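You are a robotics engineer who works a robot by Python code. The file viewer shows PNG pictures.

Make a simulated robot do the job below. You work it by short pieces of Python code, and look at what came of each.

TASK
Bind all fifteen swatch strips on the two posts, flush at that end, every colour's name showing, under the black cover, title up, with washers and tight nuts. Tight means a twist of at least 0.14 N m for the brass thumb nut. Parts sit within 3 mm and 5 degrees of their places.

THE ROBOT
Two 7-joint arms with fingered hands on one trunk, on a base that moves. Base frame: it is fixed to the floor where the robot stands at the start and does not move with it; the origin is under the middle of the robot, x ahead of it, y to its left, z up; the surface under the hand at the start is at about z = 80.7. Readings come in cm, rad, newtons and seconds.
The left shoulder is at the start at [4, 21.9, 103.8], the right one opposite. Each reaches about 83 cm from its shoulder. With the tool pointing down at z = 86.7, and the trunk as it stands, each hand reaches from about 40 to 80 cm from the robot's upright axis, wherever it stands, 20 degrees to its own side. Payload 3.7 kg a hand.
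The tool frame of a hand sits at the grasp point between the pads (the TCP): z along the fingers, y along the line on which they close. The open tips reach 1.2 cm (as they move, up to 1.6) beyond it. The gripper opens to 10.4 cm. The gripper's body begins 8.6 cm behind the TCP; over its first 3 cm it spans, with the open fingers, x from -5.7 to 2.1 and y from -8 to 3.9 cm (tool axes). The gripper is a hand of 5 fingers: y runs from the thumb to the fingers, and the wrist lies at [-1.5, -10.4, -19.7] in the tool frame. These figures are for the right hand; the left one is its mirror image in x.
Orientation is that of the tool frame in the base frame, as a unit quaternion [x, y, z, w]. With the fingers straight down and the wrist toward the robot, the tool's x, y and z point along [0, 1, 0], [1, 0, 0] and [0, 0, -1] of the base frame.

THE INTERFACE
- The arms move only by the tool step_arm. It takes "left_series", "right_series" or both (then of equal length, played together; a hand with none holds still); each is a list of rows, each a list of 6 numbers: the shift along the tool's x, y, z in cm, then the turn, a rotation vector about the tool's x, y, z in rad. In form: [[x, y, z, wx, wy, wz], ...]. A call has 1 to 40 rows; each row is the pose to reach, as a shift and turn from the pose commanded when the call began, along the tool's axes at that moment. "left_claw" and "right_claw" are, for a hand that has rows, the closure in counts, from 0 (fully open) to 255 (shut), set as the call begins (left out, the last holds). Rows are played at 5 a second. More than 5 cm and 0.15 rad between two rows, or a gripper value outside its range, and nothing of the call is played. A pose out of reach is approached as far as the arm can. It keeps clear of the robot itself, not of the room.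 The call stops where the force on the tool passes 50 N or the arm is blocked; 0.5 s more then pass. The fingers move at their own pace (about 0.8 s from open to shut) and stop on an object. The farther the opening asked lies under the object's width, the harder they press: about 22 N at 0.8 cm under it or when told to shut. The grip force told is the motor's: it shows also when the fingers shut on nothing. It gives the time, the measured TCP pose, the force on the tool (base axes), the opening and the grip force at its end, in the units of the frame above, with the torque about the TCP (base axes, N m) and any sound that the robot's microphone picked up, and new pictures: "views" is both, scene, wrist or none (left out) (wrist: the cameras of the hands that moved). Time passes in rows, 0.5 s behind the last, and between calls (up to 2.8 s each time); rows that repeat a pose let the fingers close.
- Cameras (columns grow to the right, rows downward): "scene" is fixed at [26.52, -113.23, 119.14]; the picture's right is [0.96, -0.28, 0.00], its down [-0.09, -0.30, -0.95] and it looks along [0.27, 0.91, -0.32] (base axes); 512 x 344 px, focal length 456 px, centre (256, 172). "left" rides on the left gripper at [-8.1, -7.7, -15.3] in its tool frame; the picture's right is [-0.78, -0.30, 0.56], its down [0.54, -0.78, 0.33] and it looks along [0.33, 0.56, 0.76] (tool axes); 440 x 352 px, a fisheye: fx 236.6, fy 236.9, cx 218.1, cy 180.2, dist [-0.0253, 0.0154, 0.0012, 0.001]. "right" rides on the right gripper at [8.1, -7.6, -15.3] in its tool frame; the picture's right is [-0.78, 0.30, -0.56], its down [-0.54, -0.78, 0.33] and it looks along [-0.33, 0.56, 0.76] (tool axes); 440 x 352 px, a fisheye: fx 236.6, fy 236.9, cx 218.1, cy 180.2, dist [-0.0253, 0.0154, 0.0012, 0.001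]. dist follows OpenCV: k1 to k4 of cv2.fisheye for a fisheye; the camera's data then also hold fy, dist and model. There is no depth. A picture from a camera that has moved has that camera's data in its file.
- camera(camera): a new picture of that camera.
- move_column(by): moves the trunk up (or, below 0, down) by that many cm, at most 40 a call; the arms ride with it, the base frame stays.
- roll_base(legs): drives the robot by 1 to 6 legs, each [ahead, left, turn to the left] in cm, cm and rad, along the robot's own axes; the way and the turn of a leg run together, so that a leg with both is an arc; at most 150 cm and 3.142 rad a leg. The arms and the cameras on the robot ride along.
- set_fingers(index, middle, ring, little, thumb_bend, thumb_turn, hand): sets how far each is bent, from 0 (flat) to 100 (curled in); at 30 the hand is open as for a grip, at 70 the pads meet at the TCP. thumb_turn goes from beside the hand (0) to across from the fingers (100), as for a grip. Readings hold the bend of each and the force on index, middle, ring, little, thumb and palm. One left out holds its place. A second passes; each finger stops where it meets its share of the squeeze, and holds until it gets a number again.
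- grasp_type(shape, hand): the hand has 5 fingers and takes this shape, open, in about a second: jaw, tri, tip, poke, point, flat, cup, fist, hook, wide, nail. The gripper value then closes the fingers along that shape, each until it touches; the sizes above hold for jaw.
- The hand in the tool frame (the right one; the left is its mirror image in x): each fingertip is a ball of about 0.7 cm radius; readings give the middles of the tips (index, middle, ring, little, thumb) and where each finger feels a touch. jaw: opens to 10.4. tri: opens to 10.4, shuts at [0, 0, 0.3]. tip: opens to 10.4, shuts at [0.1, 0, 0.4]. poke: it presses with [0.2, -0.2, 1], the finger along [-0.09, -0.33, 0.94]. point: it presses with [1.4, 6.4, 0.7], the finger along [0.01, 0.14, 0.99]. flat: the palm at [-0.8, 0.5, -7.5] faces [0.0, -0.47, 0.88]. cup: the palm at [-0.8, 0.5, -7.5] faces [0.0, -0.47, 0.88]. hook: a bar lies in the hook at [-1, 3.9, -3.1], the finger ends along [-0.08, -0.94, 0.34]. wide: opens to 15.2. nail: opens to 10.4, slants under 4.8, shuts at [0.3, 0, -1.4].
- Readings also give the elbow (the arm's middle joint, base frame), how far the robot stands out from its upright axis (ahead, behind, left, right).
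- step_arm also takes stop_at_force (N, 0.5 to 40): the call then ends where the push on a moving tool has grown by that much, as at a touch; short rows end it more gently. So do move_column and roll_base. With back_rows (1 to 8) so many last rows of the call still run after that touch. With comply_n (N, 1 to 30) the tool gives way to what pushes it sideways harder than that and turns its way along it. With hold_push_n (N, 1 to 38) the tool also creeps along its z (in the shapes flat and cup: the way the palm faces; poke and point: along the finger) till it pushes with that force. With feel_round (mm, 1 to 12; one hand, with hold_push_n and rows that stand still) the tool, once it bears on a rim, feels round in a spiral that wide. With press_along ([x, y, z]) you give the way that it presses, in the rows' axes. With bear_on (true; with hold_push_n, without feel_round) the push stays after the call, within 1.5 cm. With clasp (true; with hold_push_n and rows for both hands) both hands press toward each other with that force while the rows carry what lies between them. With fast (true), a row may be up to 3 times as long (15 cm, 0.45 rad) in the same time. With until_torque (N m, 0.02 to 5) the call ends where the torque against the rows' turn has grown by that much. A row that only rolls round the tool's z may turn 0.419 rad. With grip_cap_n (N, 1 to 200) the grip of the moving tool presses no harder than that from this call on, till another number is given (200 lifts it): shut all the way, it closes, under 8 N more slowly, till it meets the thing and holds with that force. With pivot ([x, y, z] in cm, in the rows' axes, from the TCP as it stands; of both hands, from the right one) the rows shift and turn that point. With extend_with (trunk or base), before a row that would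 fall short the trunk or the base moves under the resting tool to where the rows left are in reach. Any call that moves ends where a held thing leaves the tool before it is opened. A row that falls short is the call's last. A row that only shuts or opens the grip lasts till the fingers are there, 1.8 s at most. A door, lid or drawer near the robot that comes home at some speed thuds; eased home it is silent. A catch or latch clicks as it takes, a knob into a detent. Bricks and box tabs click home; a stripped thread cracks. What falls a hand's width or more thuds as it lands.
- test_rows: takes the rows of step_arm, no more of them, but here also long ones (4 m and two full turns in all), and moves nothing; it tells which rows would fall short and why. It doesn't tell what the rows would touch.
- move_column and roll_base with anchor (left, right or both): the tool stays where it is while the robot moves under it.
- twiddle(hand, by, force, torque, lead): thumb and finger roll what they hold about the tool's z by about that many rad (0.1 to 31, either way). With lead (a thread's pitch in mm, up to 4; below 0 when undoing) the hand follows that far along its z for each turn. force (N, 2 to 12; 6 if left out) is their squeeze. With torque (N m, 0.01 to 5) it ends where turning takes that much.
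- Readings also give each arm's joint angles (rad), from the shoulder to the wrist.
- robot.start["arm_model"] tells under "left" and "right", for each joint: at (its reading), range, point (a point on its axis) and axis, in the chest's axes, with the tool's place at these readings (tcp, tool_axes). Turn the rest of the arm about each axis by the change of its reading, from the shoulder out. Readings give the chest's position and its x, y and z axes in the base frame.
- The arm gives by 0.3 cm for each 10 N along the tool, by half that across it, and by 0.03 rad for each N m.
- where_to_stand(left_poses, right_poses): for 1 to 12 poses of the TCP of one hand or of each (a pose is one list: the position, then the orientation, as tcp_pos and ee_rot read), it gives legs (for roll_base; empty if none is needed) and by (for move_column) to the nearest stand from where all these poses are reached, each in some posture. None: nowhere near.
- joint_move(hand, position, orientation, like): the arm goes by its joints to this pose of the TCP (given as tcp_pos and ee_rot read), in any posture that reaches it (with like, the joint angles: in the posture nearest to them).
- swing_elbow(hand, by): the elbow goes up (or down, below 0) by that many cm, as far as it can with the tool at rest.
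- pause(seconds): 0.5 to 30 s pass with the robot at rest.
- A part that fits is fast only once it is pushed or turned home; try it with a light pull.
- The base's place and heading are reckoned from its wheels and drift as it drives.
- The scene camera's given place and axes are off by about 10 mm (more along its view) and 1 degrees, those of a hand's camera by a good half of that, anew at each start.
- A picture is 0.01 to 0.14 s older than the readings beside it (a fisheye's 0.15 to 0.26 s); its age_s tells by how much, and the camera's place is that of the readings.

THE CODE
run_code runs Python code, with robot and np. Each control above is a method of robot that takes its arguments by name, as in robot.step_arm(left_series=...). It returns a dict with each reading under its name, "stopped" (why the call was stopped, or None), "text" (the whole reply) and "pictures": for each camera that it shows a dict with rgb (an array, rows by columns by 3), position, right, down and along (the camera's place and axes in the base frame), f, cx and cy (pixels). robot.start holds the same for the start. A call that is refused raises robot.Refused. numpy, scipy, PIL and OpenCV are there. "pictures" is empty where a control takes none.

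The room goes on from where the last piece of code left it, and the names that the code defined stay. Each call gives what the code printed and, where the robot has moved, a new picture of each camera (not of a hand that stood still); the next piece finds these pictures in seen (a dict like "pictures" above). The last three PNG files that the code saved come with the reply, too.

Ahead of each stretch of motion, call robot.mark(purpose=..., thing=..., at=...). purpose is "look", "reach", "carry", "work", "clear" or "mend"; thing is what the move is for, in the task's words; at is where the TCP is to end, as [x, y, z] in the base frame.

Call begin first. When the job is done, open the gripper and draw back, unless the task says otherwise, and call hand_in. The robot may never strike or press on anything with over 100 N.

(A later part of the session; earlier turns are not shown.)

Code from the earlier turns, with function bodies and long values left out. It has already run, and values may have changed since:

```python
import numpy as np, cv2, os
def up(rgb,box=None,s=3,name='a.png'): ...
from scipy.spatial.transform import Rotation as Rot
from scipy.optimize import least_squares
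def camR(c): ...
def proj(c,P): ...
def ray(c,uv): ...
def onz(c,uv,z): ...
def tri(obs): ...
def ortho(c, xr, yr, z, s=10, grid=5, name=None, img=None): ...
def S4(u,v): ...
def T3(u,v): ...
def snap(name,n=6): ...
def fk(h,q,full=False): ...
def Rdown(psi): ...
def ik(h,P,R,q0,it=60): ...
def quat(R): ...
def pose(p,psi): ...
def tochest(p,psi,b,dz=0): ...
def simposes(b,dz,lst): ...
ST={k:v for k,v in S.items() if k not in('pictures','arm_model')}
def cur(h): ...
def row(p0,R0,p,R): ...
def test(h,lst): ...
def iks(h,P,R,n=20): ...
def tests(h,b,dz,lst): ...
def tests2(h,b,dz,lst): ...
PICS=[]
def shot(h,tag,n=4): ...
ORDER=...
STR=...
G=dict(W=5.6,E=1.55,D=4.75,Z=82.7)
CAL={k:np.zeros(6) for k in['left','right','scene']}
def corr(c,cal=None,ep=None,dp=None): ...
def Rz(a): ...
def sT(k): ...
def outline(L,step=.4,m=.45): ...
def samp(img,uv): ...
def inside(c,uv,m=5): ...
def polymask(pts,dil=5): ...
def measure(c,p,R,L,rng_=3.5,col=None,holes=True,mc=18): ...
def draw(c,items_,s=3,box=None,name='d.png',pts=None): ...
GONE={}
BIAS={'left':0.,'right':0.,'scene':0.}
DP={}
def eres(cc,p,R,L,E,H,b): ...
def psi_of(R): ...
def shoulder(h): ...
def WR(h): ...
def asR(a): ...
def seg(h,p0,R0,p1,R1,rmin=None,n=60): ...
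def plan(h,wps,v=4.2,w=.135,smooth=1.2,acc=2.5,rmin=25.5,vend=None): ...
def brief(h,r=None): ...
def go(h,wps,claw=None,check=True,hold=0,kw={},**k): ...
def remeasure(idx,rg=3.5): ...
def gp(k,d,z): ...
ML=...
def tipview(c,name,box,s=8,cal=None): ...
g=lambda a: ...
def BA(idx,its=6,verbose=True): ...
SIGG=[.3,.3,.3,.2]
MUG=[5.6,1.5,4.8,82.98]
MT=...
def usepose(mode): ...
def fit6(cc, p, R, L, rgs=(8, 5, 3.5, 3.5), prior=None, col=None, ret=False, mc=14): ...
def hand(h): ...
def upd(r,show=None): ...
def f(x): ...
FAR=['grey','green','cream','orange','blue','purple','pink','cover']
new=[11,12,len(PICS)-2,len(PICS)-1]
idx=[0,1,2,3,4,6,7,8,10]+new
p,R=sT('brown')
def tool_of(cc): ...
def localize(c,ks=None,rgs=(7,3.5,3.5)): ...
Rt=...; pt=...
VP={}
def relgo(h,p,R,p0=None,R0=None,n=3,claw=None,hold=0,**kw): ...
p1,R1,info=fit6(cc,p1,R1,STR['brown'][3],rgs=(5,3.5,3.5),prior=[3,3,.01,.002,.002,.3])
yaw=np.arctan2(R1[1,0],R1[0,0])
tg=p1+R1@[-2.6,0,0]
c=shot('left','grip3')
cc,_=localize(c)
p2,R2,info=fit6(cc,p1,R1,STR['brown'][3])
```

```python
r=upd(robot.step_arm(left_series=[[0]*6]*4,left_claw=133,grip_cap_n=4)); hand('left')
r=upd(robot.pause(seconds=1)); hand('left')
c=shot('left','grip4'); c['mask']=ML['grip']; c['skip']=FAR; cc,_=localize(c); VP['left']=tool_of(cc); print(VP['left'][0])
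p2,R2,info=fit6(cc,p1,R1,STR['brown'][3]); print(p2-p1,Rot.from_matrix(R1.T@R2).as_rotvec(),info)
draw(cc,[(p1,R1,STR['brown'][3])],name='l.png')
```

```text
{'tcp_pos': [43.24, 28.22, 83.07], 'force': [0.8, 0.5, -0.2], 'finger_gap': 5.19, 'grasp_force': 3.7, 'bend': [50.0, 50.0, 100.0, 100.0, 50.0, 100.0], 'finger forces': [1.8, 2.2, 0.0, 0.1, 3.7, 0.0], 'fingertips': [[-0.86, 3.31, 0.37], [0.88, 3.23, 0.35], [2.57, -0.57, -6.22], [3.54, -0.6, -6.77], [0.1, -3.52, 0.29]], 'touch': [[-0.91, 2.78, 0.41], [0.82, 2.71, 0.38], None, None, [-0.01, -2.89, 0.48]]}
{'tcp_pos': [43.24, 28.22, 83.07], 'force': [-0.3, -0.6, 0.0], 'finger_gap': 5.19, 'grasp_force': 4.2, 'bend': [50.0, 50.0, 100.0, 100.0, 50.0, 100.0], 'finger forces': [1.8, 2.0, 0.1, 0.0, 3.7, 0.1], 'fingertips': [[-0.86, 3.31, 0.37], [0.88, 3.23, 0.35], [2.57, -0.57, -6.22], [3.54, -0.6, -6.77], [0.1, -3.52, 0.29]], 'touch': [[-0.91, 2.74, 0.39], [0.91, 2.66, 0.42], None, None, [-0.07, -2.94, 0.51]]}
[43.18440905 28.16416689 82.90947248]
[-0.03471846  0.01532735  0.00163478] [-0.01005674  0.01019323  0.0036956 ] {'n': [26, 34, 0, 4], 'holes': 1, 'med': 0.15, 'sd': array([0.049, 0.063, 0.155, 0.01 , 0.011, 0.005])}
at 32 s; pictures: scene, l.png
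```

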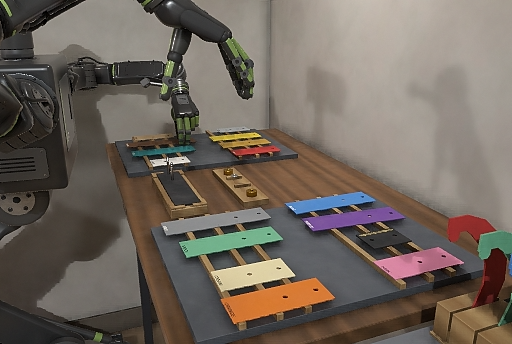

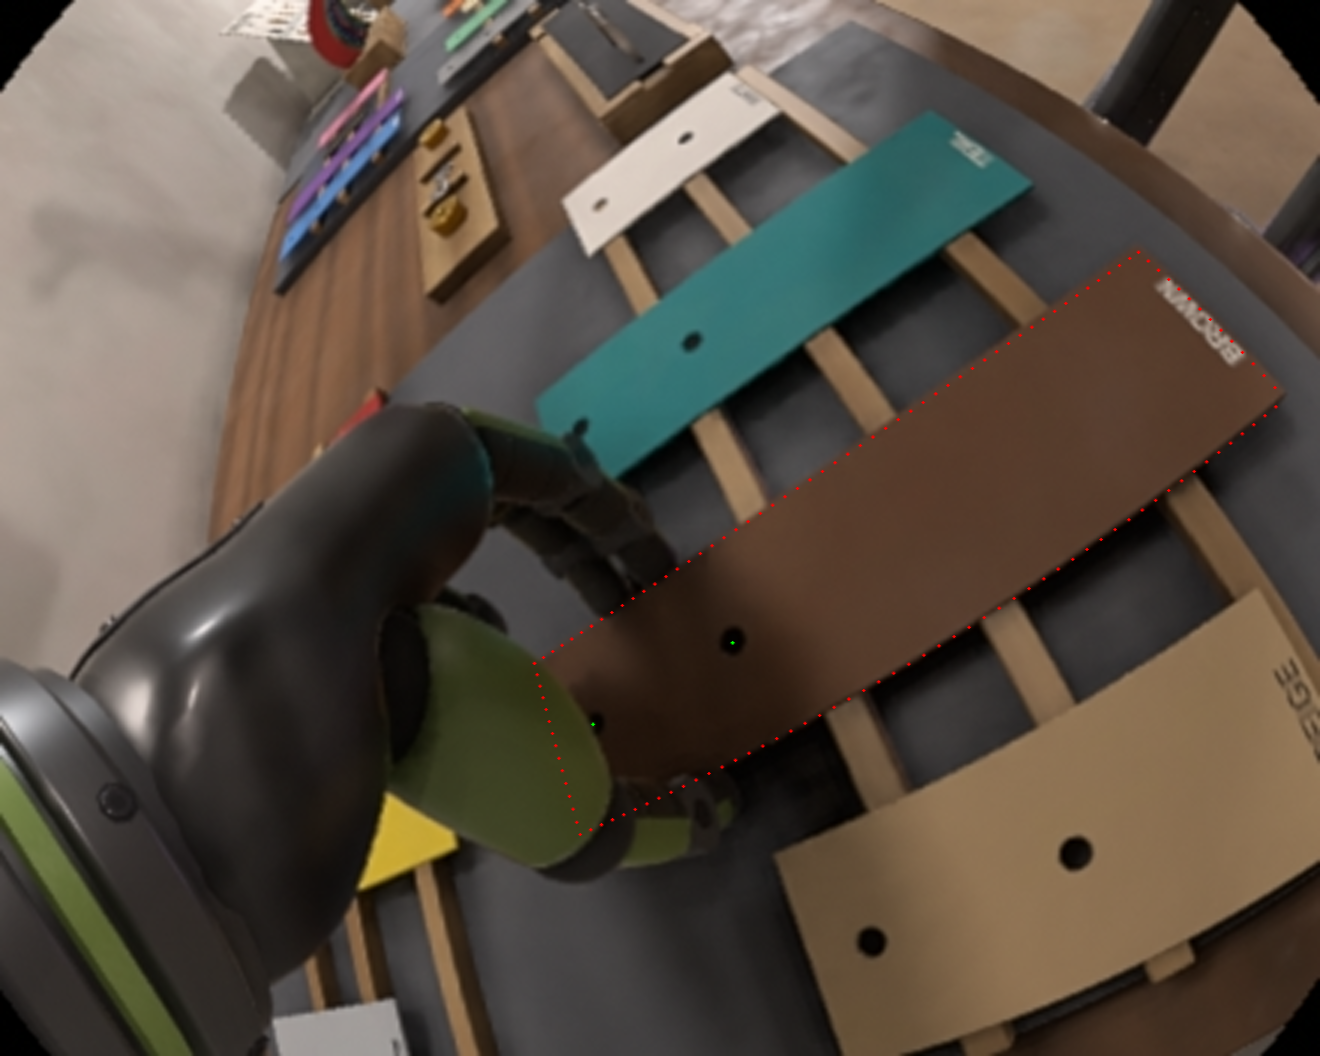

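```python
def toolcam(c):
    # corrected camera in the tool frame
    h=c['h']; t,Rm=MT[h]; d=dict(c); d['position']=t+Rm@CAL[h][:3]; d['right'],d['down'],d['along']=(Rm@Rot.from_rotvec(CAL[h][3:]).as_matrix()).T; return d
FL=np.diag([1.,-1,-1])
def inhand(c,k,init=None,rgs=(8,5,3.5,3.5),prior=(1,1,.3,.1,.2,.2),pr=True):
    p,R=init if init is not None else IH[c['h']]
    p,R,info=fit6(toolcam(c),p,R,STR[k][3],rgs=rgs,prior=prior)
    if pr: print('in hand',np.round(p,3),'roll,pitch,yaw',np.round(Rot.from_matrix(FL@R).as_rotvec(),4),info)
    return p,R
IH={}; pt,Rt=VP['left']; IH['left']=(Rt.T@(p2-pt),Rt.T@R2); IH['left']=inhand(c,'brown')
robot.mark(purpose='carry',thing='brown swatch strip',at=[36.2,-7,89])
relgo('left',VP['left'][0]+[0,0,1.5],VP['left'][1],n=4,hold=1); hand('left')
c=shot('left','lift'); c['mask']=ML['grip']; IH['left']=inhand(c,'brown')
upd(robot.pause(seconds=1.5)); hand('left')
c=shot('left','lift'); c['mask']=ML['grip']; IH['left']=inhand(c,'brown')
draw(toolcam(c),[(*IH['left'],STR['brown'][3])],name='l.png')
```

```text
in hand [ 2.504 -0.142  0.302] roll,pitch,yaw [-0.0138  0.0152  0.0013] {'n': [26, 34, 0, 4], 'holes': 1, 'med': 0.15, 'sd': array([0.04 , 0.061, 0.137, 0.009, 0.01 , 0.004])}
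STOPPED: stopped in row 5 (left hand): the held thing left the tool; the commanded pose is now the measured one
  >> stopped in row 5 (left hand): the held thing left the tool; the commanded pose is now the measured one
{'tcp_pos': [43.18, 28.34, 84.21], 'force': [-0.4, 0.7, -0.1], 'finger_gap': 4.77, 'grasp_force': 0.1, 'bend': [51.0, 51.0, 96.0, 96.0, 52.0, 100.0], 'finger forces': [0.1, 0.0, 0.0, 0.1, 0.0, 0.1], 'fingertips': [[-0.92, 3.2, 0.37], [0.89, 3.17, 0.41], [2.41, -0.79, -5.7], [3.63, -0.84, -6.26], [0.01, -3.32, 0.36]]}
in hand [ 2.592 -0.454  1.561] roll,pitch,yaw [0.0069 0.0023 0.0206] {'n': [25, 37, 0, 4], 'holes': 1, 'med': 0.13, 'sd': array([0.041, 0.066, 0.156, 0.011, 0.01 , 0.005])}
{'tcp_pos': [43.19, 28.34, 84.22], 'force': [0.1, -0.5, -0.6], 'finger_gap': 4.88, 'grasp_force': 0.1, 'bend': [51.0, 51.0, 95.0, 96.0, 52.0, 100.0], 'finger forces': [0.0, 0.0, 0.1, 0.0, 0.0, 0.0], 'fingertips': [[-0.92, 3.2, 0.37], [0.89, 3.17, 0.41], [2.37, -0.69, -5.56], [3.63, -0.84, -6.26], [0.01, -3.32, 0.36]]}
in hand [ 2.59  -0.429  1.606] roll,pitch,yaw [0.0033 0.0037 0.0196] {'n': [25, 37, 0, 4], 'holes': 1, 'med': 0.13, 'sd': array([0.037, 0.059, 0.139, 0.01 , 0.01 , 0.004])}
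at 35 s; pictures: scene, left, l.png
```

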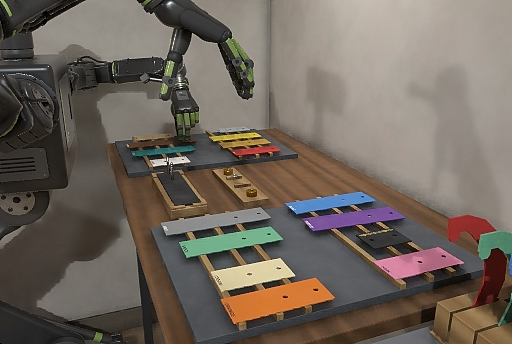

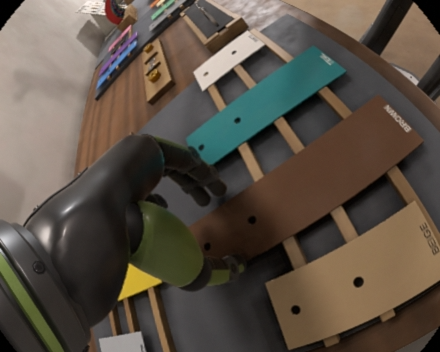

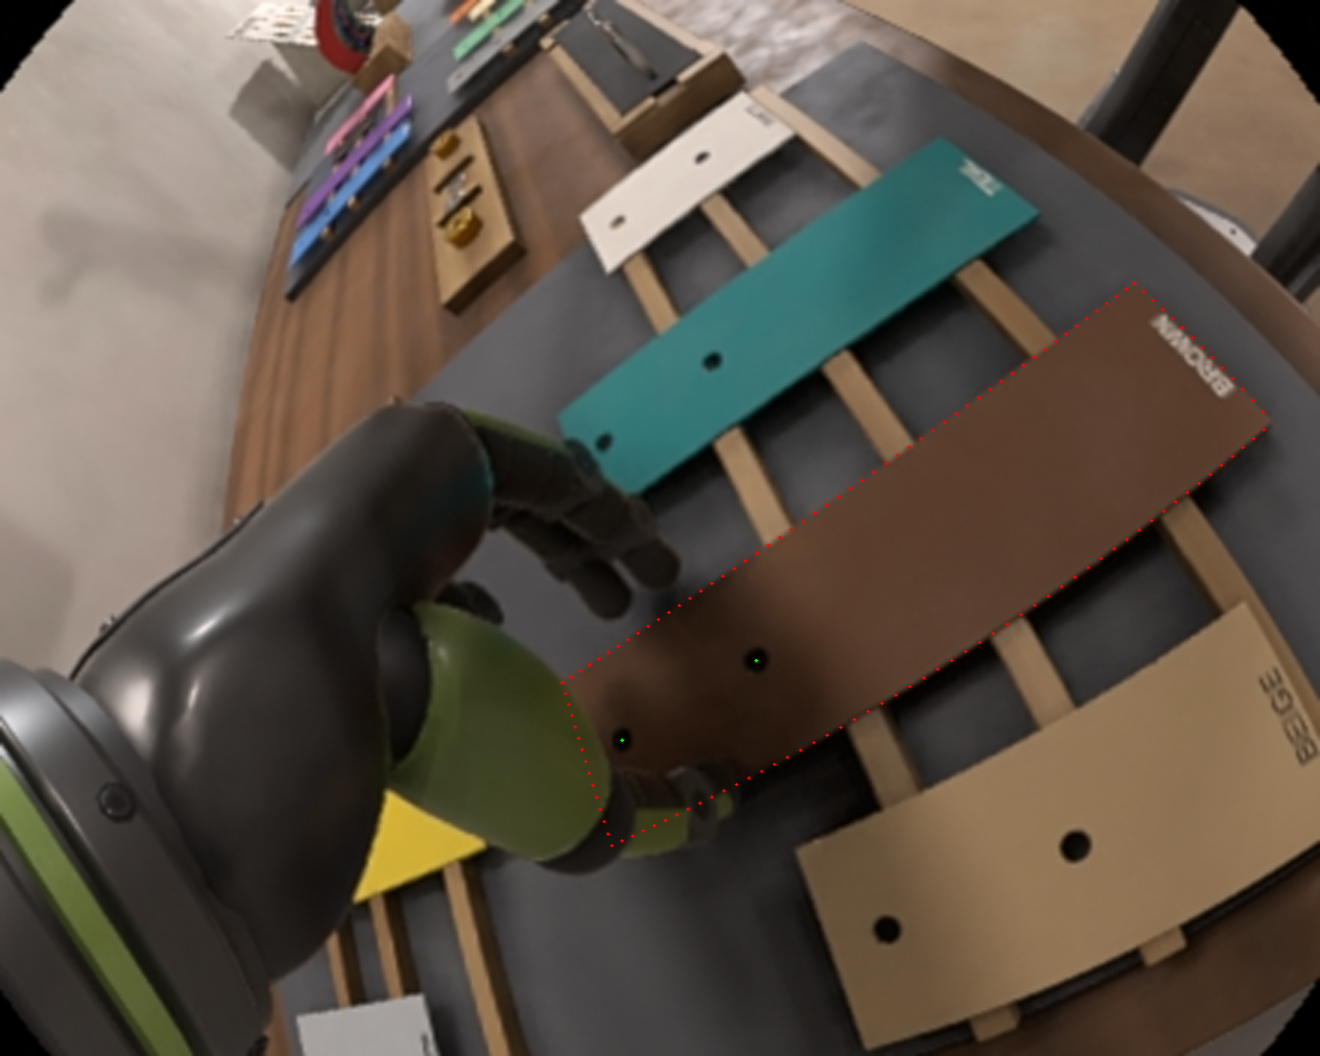

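```python
c['skip']=FAR; cc,_=localize(c); VP['left']=tool_of(cc); print(VP['left'][0])
p1,R1,info=fit6(cc,p1,R1,STR['brown'][3],rgs=(8,5,3.5,3.5),prior=[3,3,.01,.002,.002,.3]); yaw=np.arctan2(R1[1,0],R1[0,0]); print(p1,yaw,info)
def railprof(cc,p,R,y,x0,x1,z=None):
    xs=np.arange(x0,x1,.02); P=p+np.c_[xs,np.full_like(xs,y),np.full_like(xs,-.1)]@R.T
    v=np.mean([samp(cc['rgb'],proj(cc,P+R[:,1]*d)) for d in(-.3,-.15,0,.15,.3)],0); f=v[:,0]-v[:,2]
    th=(np.percentile(f,92)+np.percentile(f,25))/2; m=f>th; e=np.where(np.diff(m.astype(int))!=0)[0]
    return np.round(xs[e],2)
com=G['E']-STR['brown'][3]/2; print('com',com)
for i in [7,8,c['i']]:
    c_=corr(PICS[i],dp=DP[i]); print(i,railprof(c_,p1,R1,-4.6,-19,-3),railprof(c_,p1,R1,3.8,-19,-3))
ortho(cc,(22,50),(14,40),G['Z']-.1,s=45,grid=2,name='o.png');
```

```text
[43.18196437 28.22451034 84.23890958]
[45.73335245 28.90724247 82.62207047] 0.11849119146897721 {'n': [25, 36, 0, 4], 'holes': 1, 'med': 0.16, 'sd': array([0.021, 0.02 , 0.01 , 0.002, 0.002, 0.002])}
com -9.078455942281845
7 [-16.72 -15.68 -11.56 -10.54  -7.48  -6.36] [-16.52 -15.48 -11.38 -10.36  -7.22  -6.2 ]
8 [-16.72 -15.66 -11.58 -10.56  -7.48  -6.38] [-16.52 -15.48 -11.38 -10.36  -7.24  -6.24]
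22 [-16.7  -15.62 -11.56 -10.54  -7.46  -6.36] [-16.52 -15.46 -11.38 -10.36  -7.24  -6.22]
at 35 s; pictures: o.png
```

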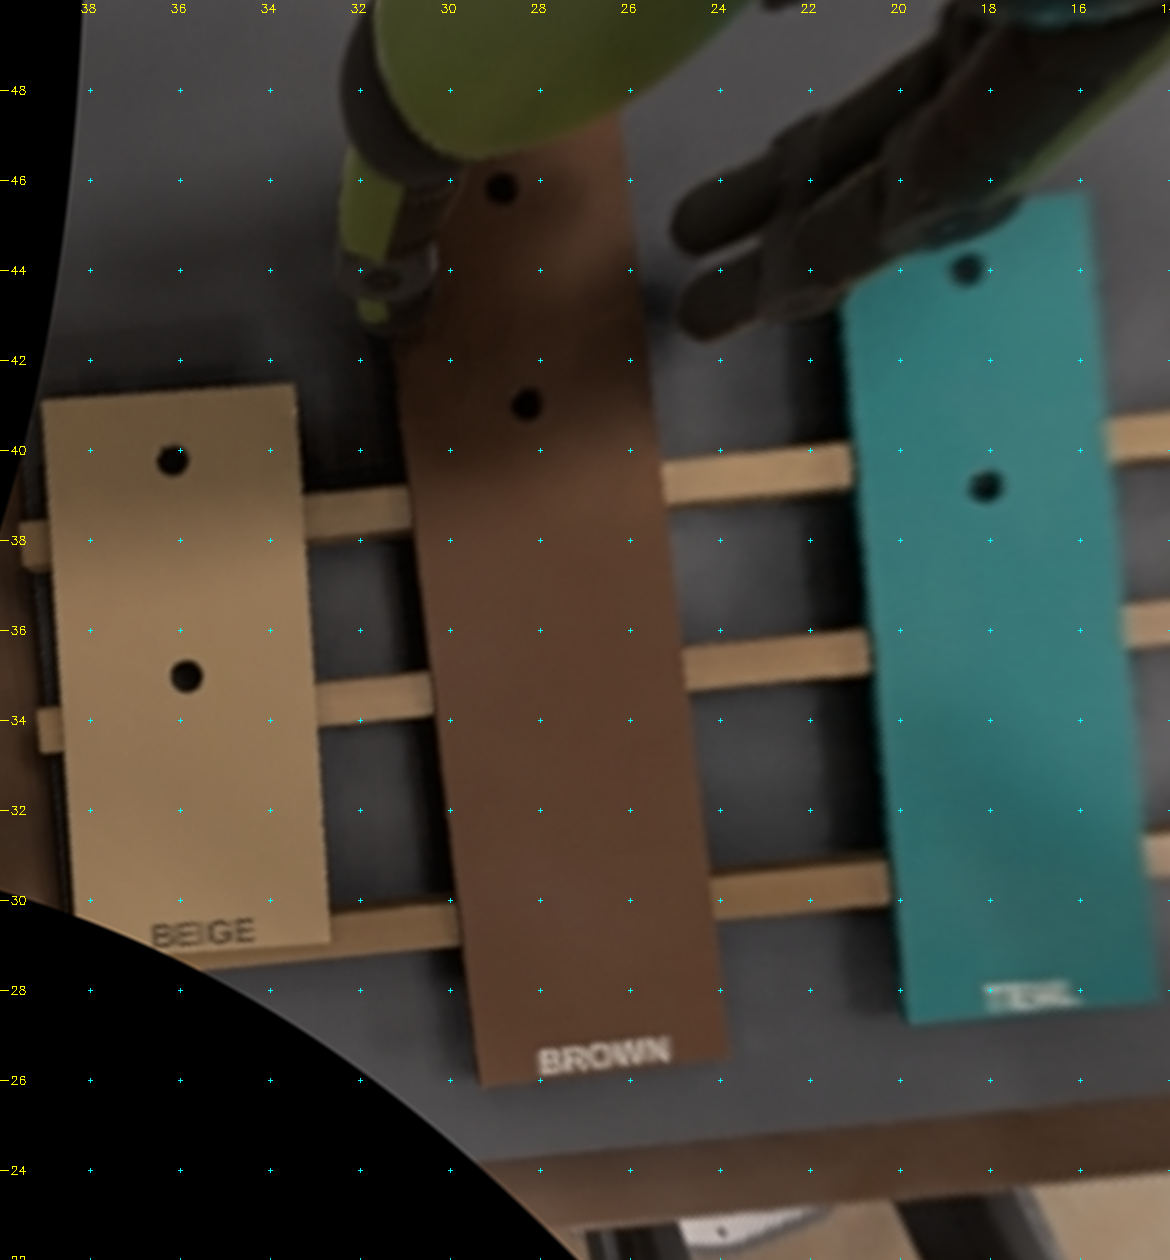

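```python
def vplan(h,wps,**k):
    # like plan, but from the vision-based pose
    keep=(ST[h+'_tcp_pos'],ST[h+'_ee_rot']); ST[h+'_tcp_pos']=list(VP[h][0]); ST[h+'_ee_rot']=list(quat(VP[h][1]))
    try: return plan(h,wps,**k)
    finally: ST[h+'_tcp_pos'],ST[h+'_ee_rot']=keep
def vgo(h,wps,claw=None,check=True,hold=0,kw={},**k):
    rows=vplan(h,wps,**k); rows+=[rows[-1]]*hold
    if check:
        t=robot.test_rows(**{h+'_series':rows})['text']
        if not t.startswith('every'): print('NOT MOVED:',t); raise RuntimeError('out of reach')
    a={h+'_series':rows}; a.update(kw)
    if claw is not None: a[h+'_claw']=int(claw)
    r=upd(robot.step_arm(**a)); VP[h]=(np.array(wps[-1][0],float),asR(wps[-1][1]))
    if r.get('stopped'): VP[h]=cur(h)
    brief(h); return r
tg=p1+R1@[-8.87,0,0]; tg[2]=82.91
robot.mark(purpose='mend',thing='brown swatch strip',at=[float(x) for x in tg])
vgo('left',[(tg+[0,0,1.6],yaw-np.pi/2),(tg,yaw-np.pi/2)],claw=88,v=1.0,smooth=.3,acc=1.5,hold=2,kw=dict(stop_at_force=2.5)); hand('left')
c=shot('left','gap'); c['mask']=ML['pre']|ML['grip']; c['skip']=FAR; cc,_=localize(c); VP['left']=tool_of(cc); print(VP['left'][0],tg)
im=dict(cc); im['rgb']=(255*(c['rgb']/255.)**.6).astype(np.uint8)
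draw(im,[(p1,R1,STR['brown'][3])],s=6,box=(130,120,320,310),name='l.png')
```

```text
left t 38.3 p [36.94 27.94 83.1 ] psi -1.4527 tilt [-0.     0.002] F [0.1, -1.2, -0.7] gap 6.93 grip 0.0 q [ 1.05  1.66 -1.12  1.93  2.2  -1.27 -1.29] chest z 103.75
{'tcp_pos': [36.94, 27.94, 83.1], 'force': [0.1, -1.2, -0.7], 'finger_gap': 6.93, 'grasp_force': 0.0, 'bend': [44.0, 44.0, 95.0, 96.0, 43.0, 99.0], 'finger forces': [0.1, 0.0, 0.0, 0.0, 0.1, 0.0], 'fingertips': [[-0.89, 3.97, 0.36], [0.86, 3.99, 0.39], [2.37, -0.69, -5.56], [3.63, -0.84, -6.26], [-0.04, -4.22, 0.29]]}
[36.94110828 27.85844725 82.94775949] [36.92556214 27.858685   82.91      ]
at 38 s; pictures: scene, left, l.png
```

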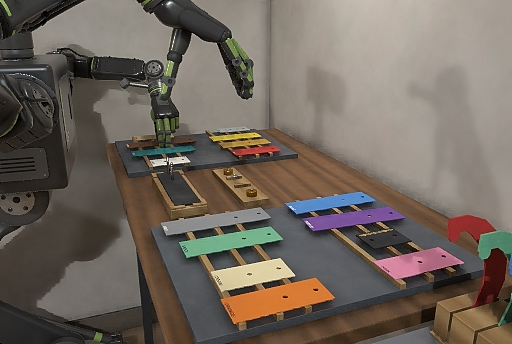

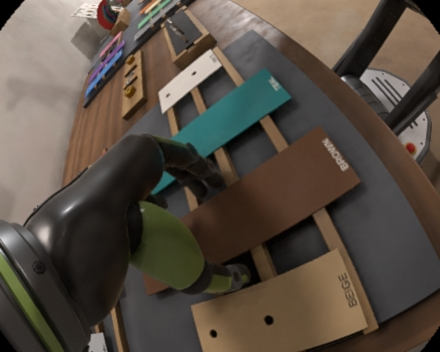

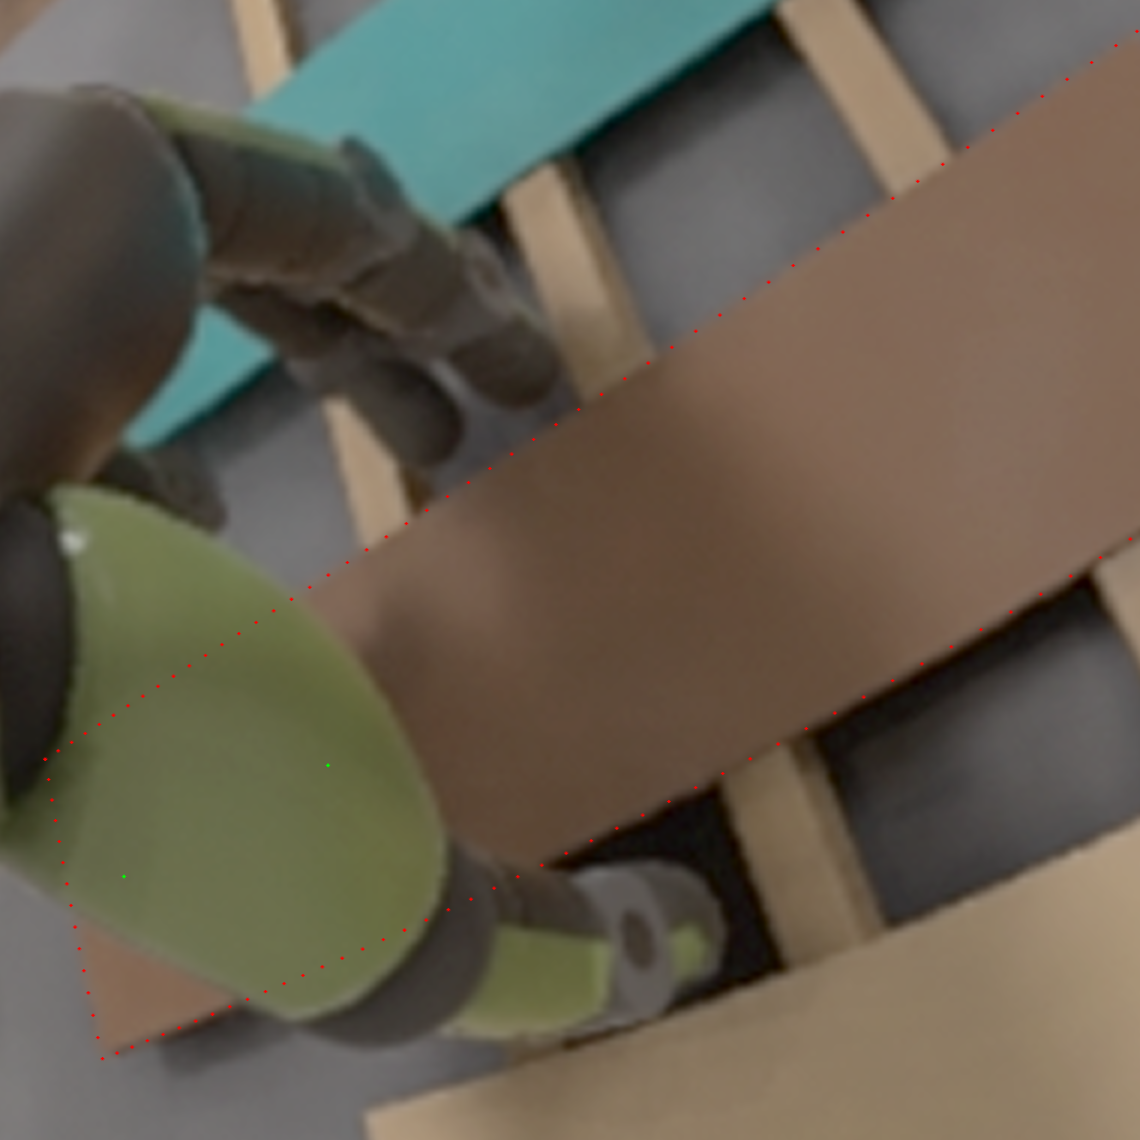

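```python
r=upd(robot.step_arm(left_series=[[0,0,.03,0,0,0]]*6,left_claw=133,grip_cap_n=4)); hand('left')
c=shot('left','grip5'); c['mask']=ML['grip']; c['skip']=FAR; cc,_=localize(c); VP['left']=tool_of(cc); print(VP['left'][0])
pt,Rt=VP['left']; IH['left']=(Rt.T@(p1-pt),Rt.T@R1); print(IH['left'][0]); IH['left']=inhand(c,'brown')
draw(toolcam(c),[(*IH['left'],STR['brown'][3])],name='l.png')
```

```text
{'tcp_pos': [37.03, 27.94, 83.07], 'force': [0.4, 0.1, 0.0], 'finger_gap': 5.22, 'grasp_force': 3.5, 'bend': [50.0, 50.0, 100.0, 100.0, 50.0, 100.0], 'finger forces': [2.8, 1.1, 0.0, 0.0, 3.5, 0.0], 'fingertips': [[-0.9, 3.12, 0.38], [0.91, 3.27, 0.38], [2.44, -0.58, -6.18], [3.68, -0.62, -6.69], [0.02, -3.47, 0.28]], 'touch': [[-0.95, 2.7, 0.47], [0.93, 2.69, 0.38], None, None, [-0.01, -2.89, 0.44]]}
[36.93219756 27.86763789 82.85347135]
[ 8.86314846 -0.01212431  0.197747  ]
in hand [8.874 0.121 0.28 ] roll,pitch,yaw [ 0.0032  0.0003 -0.0238] {'n': [17, 18, 2, 4], 'holes': 0, 'med': 0.13, 'sd': array([0.075, 0.04 , 0.128, 0.044, 0.026, 0.008])}
at 40 s; pictures: scene, left, l.png
```

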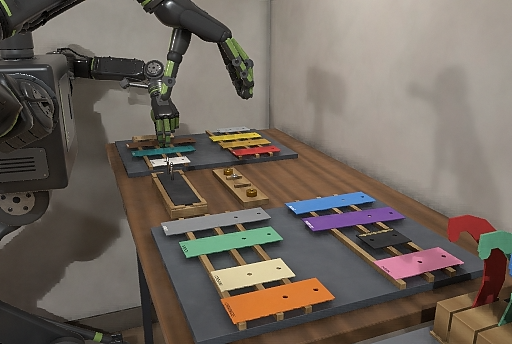

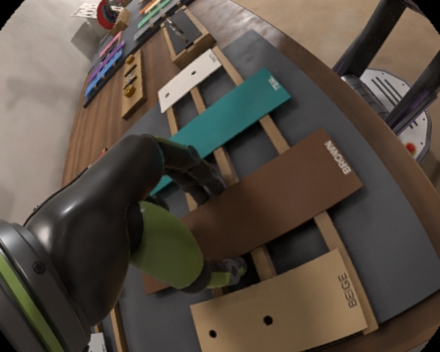

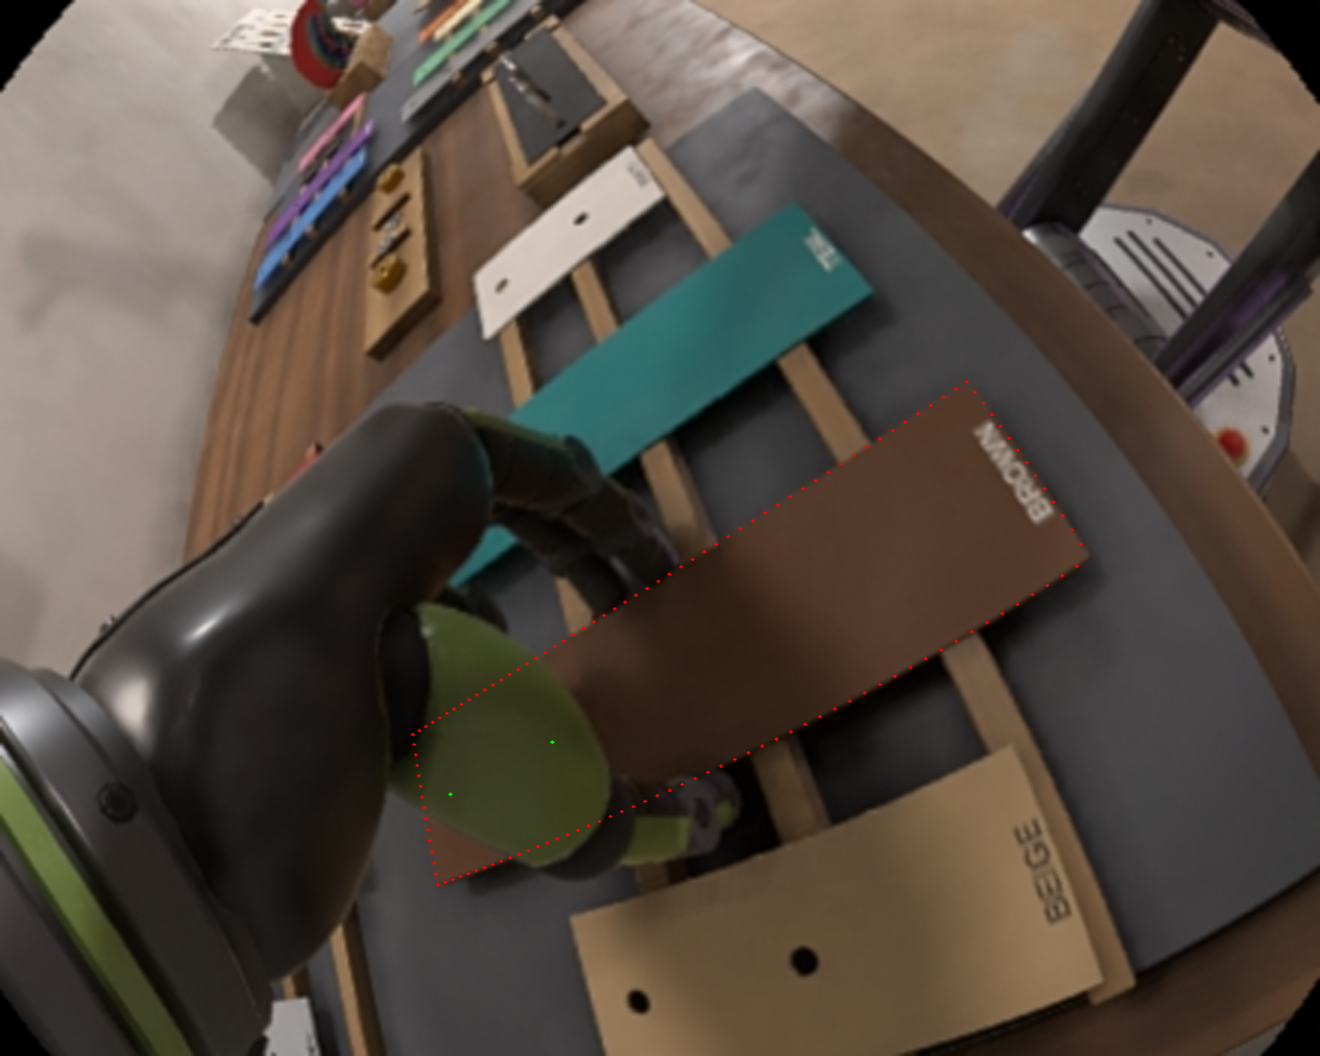

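```python
ML['grip']=polymask([(0,655),(80,670),(260,505),(400,402),(460,402),(585,438),(650,505),(680,570),(600,615),(560,580),(500,540),(505,625),(560,675),(600,740),(612,778),(680,772),(735,775),(738,820),(690,852),(620,865),(570,880),(520,862),(450,828),(388,790),(372,860),(340,930),(270,990),(270,1056),(0,1056)],3)
IH0=IH['left']
robot.mark(purpose='carry',thing='brown swatch strip',at=[37,-13,88.5])
relgo('left',VP['left'][0]+[0,0,2],VP['left'][1],n=6,hold=1); hand('left')
c=shot('left','lift'); c['mask']=ML['grip']; IH['left']=inhand(c,'brown')
upd(robot.pause(seconds=1)); hand('left')
c=shot('left','lift'); c['mask']=ML['grip']; IH['left']=inhand(c,'brown')
draw(toolcam(c),[(*IH0,STR['brown'][3])],name='l.png')
```

```text
{'tcp_pos': [37.02, 27.83, 85.04], 'force': [-0.3, 0.2, -0.6], 'finger_gap': 5.22, 'grasp_force': 4.0, 'bend': [50.0, 50.0, 100.0, 100.0, 50.0, 100.0], 'finger forces': [2.5, 1.1, 0.0, 0.0, 3.5, 0.1], 'fingertips': [[-0.9, 3.12, 0.38], [0.91, 3.27, 0.38], [2.44, -0.58, -6.18], [3.68, -0.62, -6.69], [0.02, -3.47, 0.28]], 'touch': [[-0.9, 2.69, 0.38], [0.91, 2.66, 0.38], None, None, [-0.01, -2.9, 0.38]]}
in hand [8.874 0.105 0.261] roll,pitch,yaw [-0.0119 -0.0049 -0.0238] {'n': [5, 6, 0, 0], 'holes': 0, 'med': 0.04, 'sd': array([1.   , 0.236, 0.29 , 0.085, 0.051, 0.029])}
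{'tcp_pos': [37.03, 27.81, 85.02], 'force': [-0.1, 0.0, 0.0], 'finger_gap': 5.22, 'grasp_force': 3.9, 'bend': [50.0, 50.0, 100.0, 100.0, 50.0, 100.0], 'finger forces': [2.5, 1.0, 0.1, 0.0, 3.6, 0.0], 'fingertips': [[-0.9, 3.12, 0.38], [0.91, 3.27, 0.38], [2.44, -0.58, -6.18], [3.68, -0.62, -6.69], [0.02, -3.47, 0.28]], 'touch': [[-0.89, 2.66, 0.45], [0.86, 2.66, 0.44], None, None, [-0.05, -2.93, 0.49]]}
in hand [8.871 0.048 0.244] roll,pitch,yaw [-0.027  -0.0073 -0.0184] {'n': [5, 6, 0, 0], 'holes': 0, 'med': 0.06, 'sd': array([1.   , 0.233, 0.289, 0.086, 0.049, 0.028])}
at 42 s; pictures: scene, left, l.png
```

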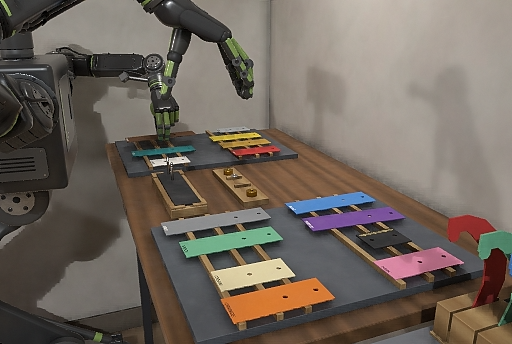

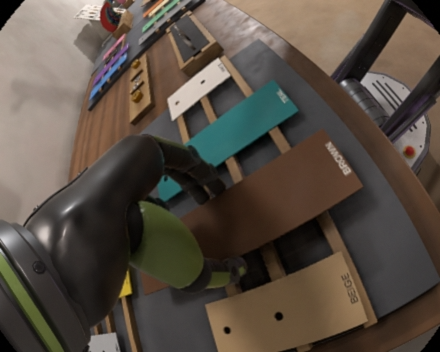

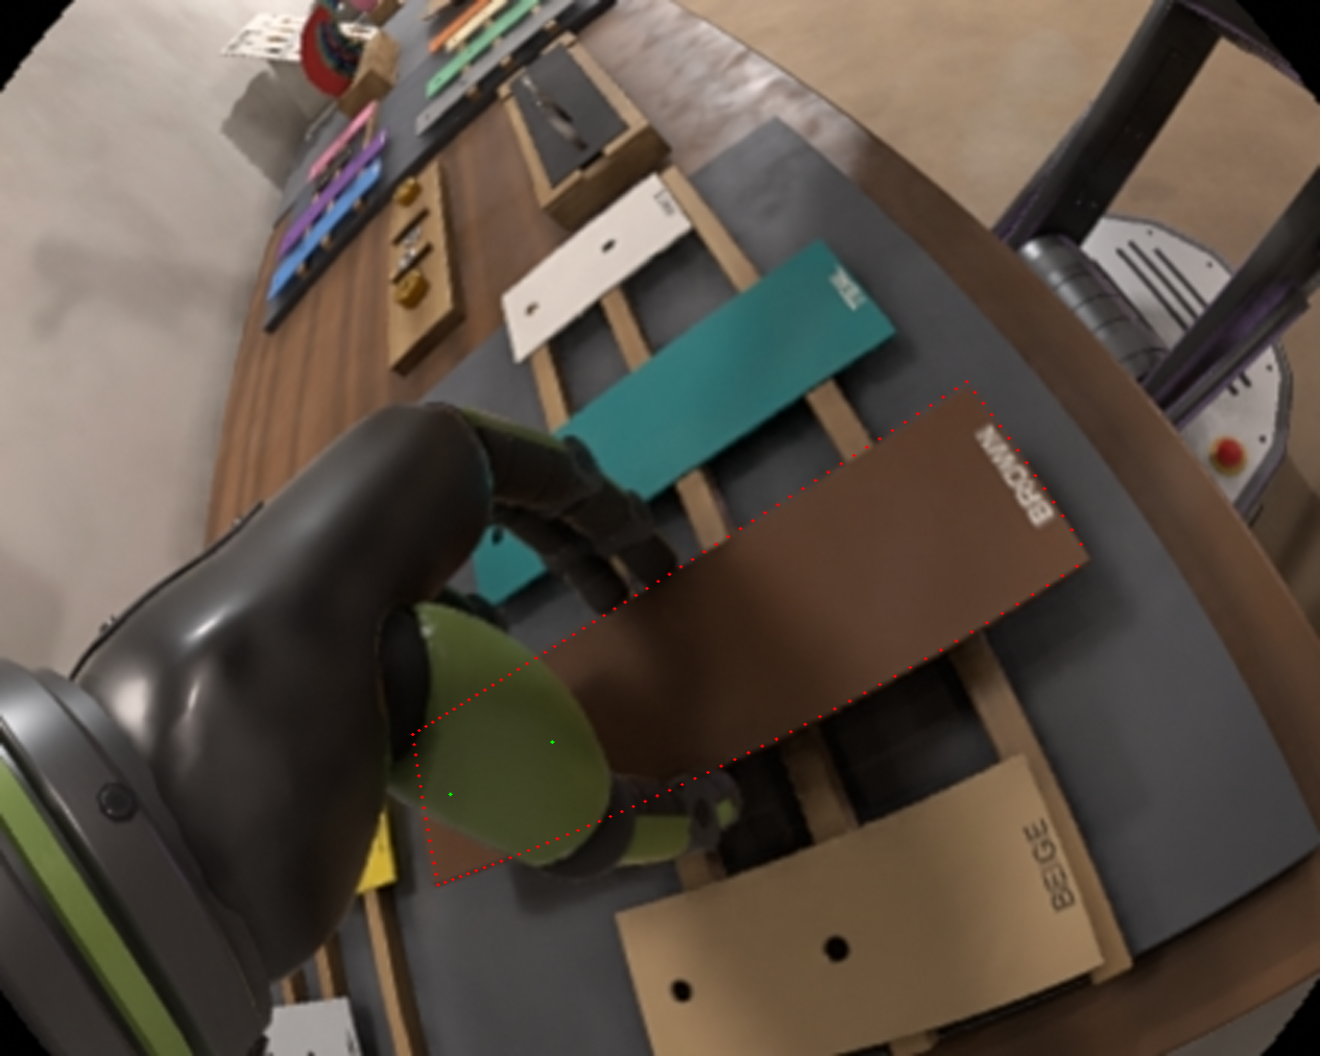

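```python
def patchshift(a,b,box):
    g=lambda c_:cv2.cvtColor(c_['rgb'],cv2.COLOR_RGB2GRAY).astype(np.float32)[box[1]:box[3],box[0]:box[2]]
    w=np.eye(2,3,dtype=np.float32); cc_,w=cv2.findTransformECC(g(a),g(b),w,cv2.MOTION_TRANSLATION,(3,50,1e-5),None,1); return np.round(w[:,2],3),round(cc_,3)
n=len(PICS); print(patchshift(PICS[n-3],PICS[n-2],(322,140,348,172)),patchshift(PICS[n-2],PICS[n-1],(322,140,348,172)))
for i,nm in[(1,'a.png'),(3,'b.png'),(6,'c.png')]:
    c_=corr(PICS[i],dp=DP[i]); print(i,c_['position'])
    ortho(c_,(29,43),(-28,2),82.7,s=50,grid=2,name=nm,img=(255*(c_['rgb']/255.)**.7).astype(np.uint8))
```

```text
(array([0.428, 1.044], dtype=float32), 0.968) (array([0.015, 0.024], dtype=float32), 1.0)
1 [ 35.08857109  -7.96238179 120.80919173]
3 [ 40.10976784 -17.01767935 120.80933777]
6 [ 32.88530191  19.65279273 112.32098114]
at 42 s; pictures: a.png, b.png, c.png
```

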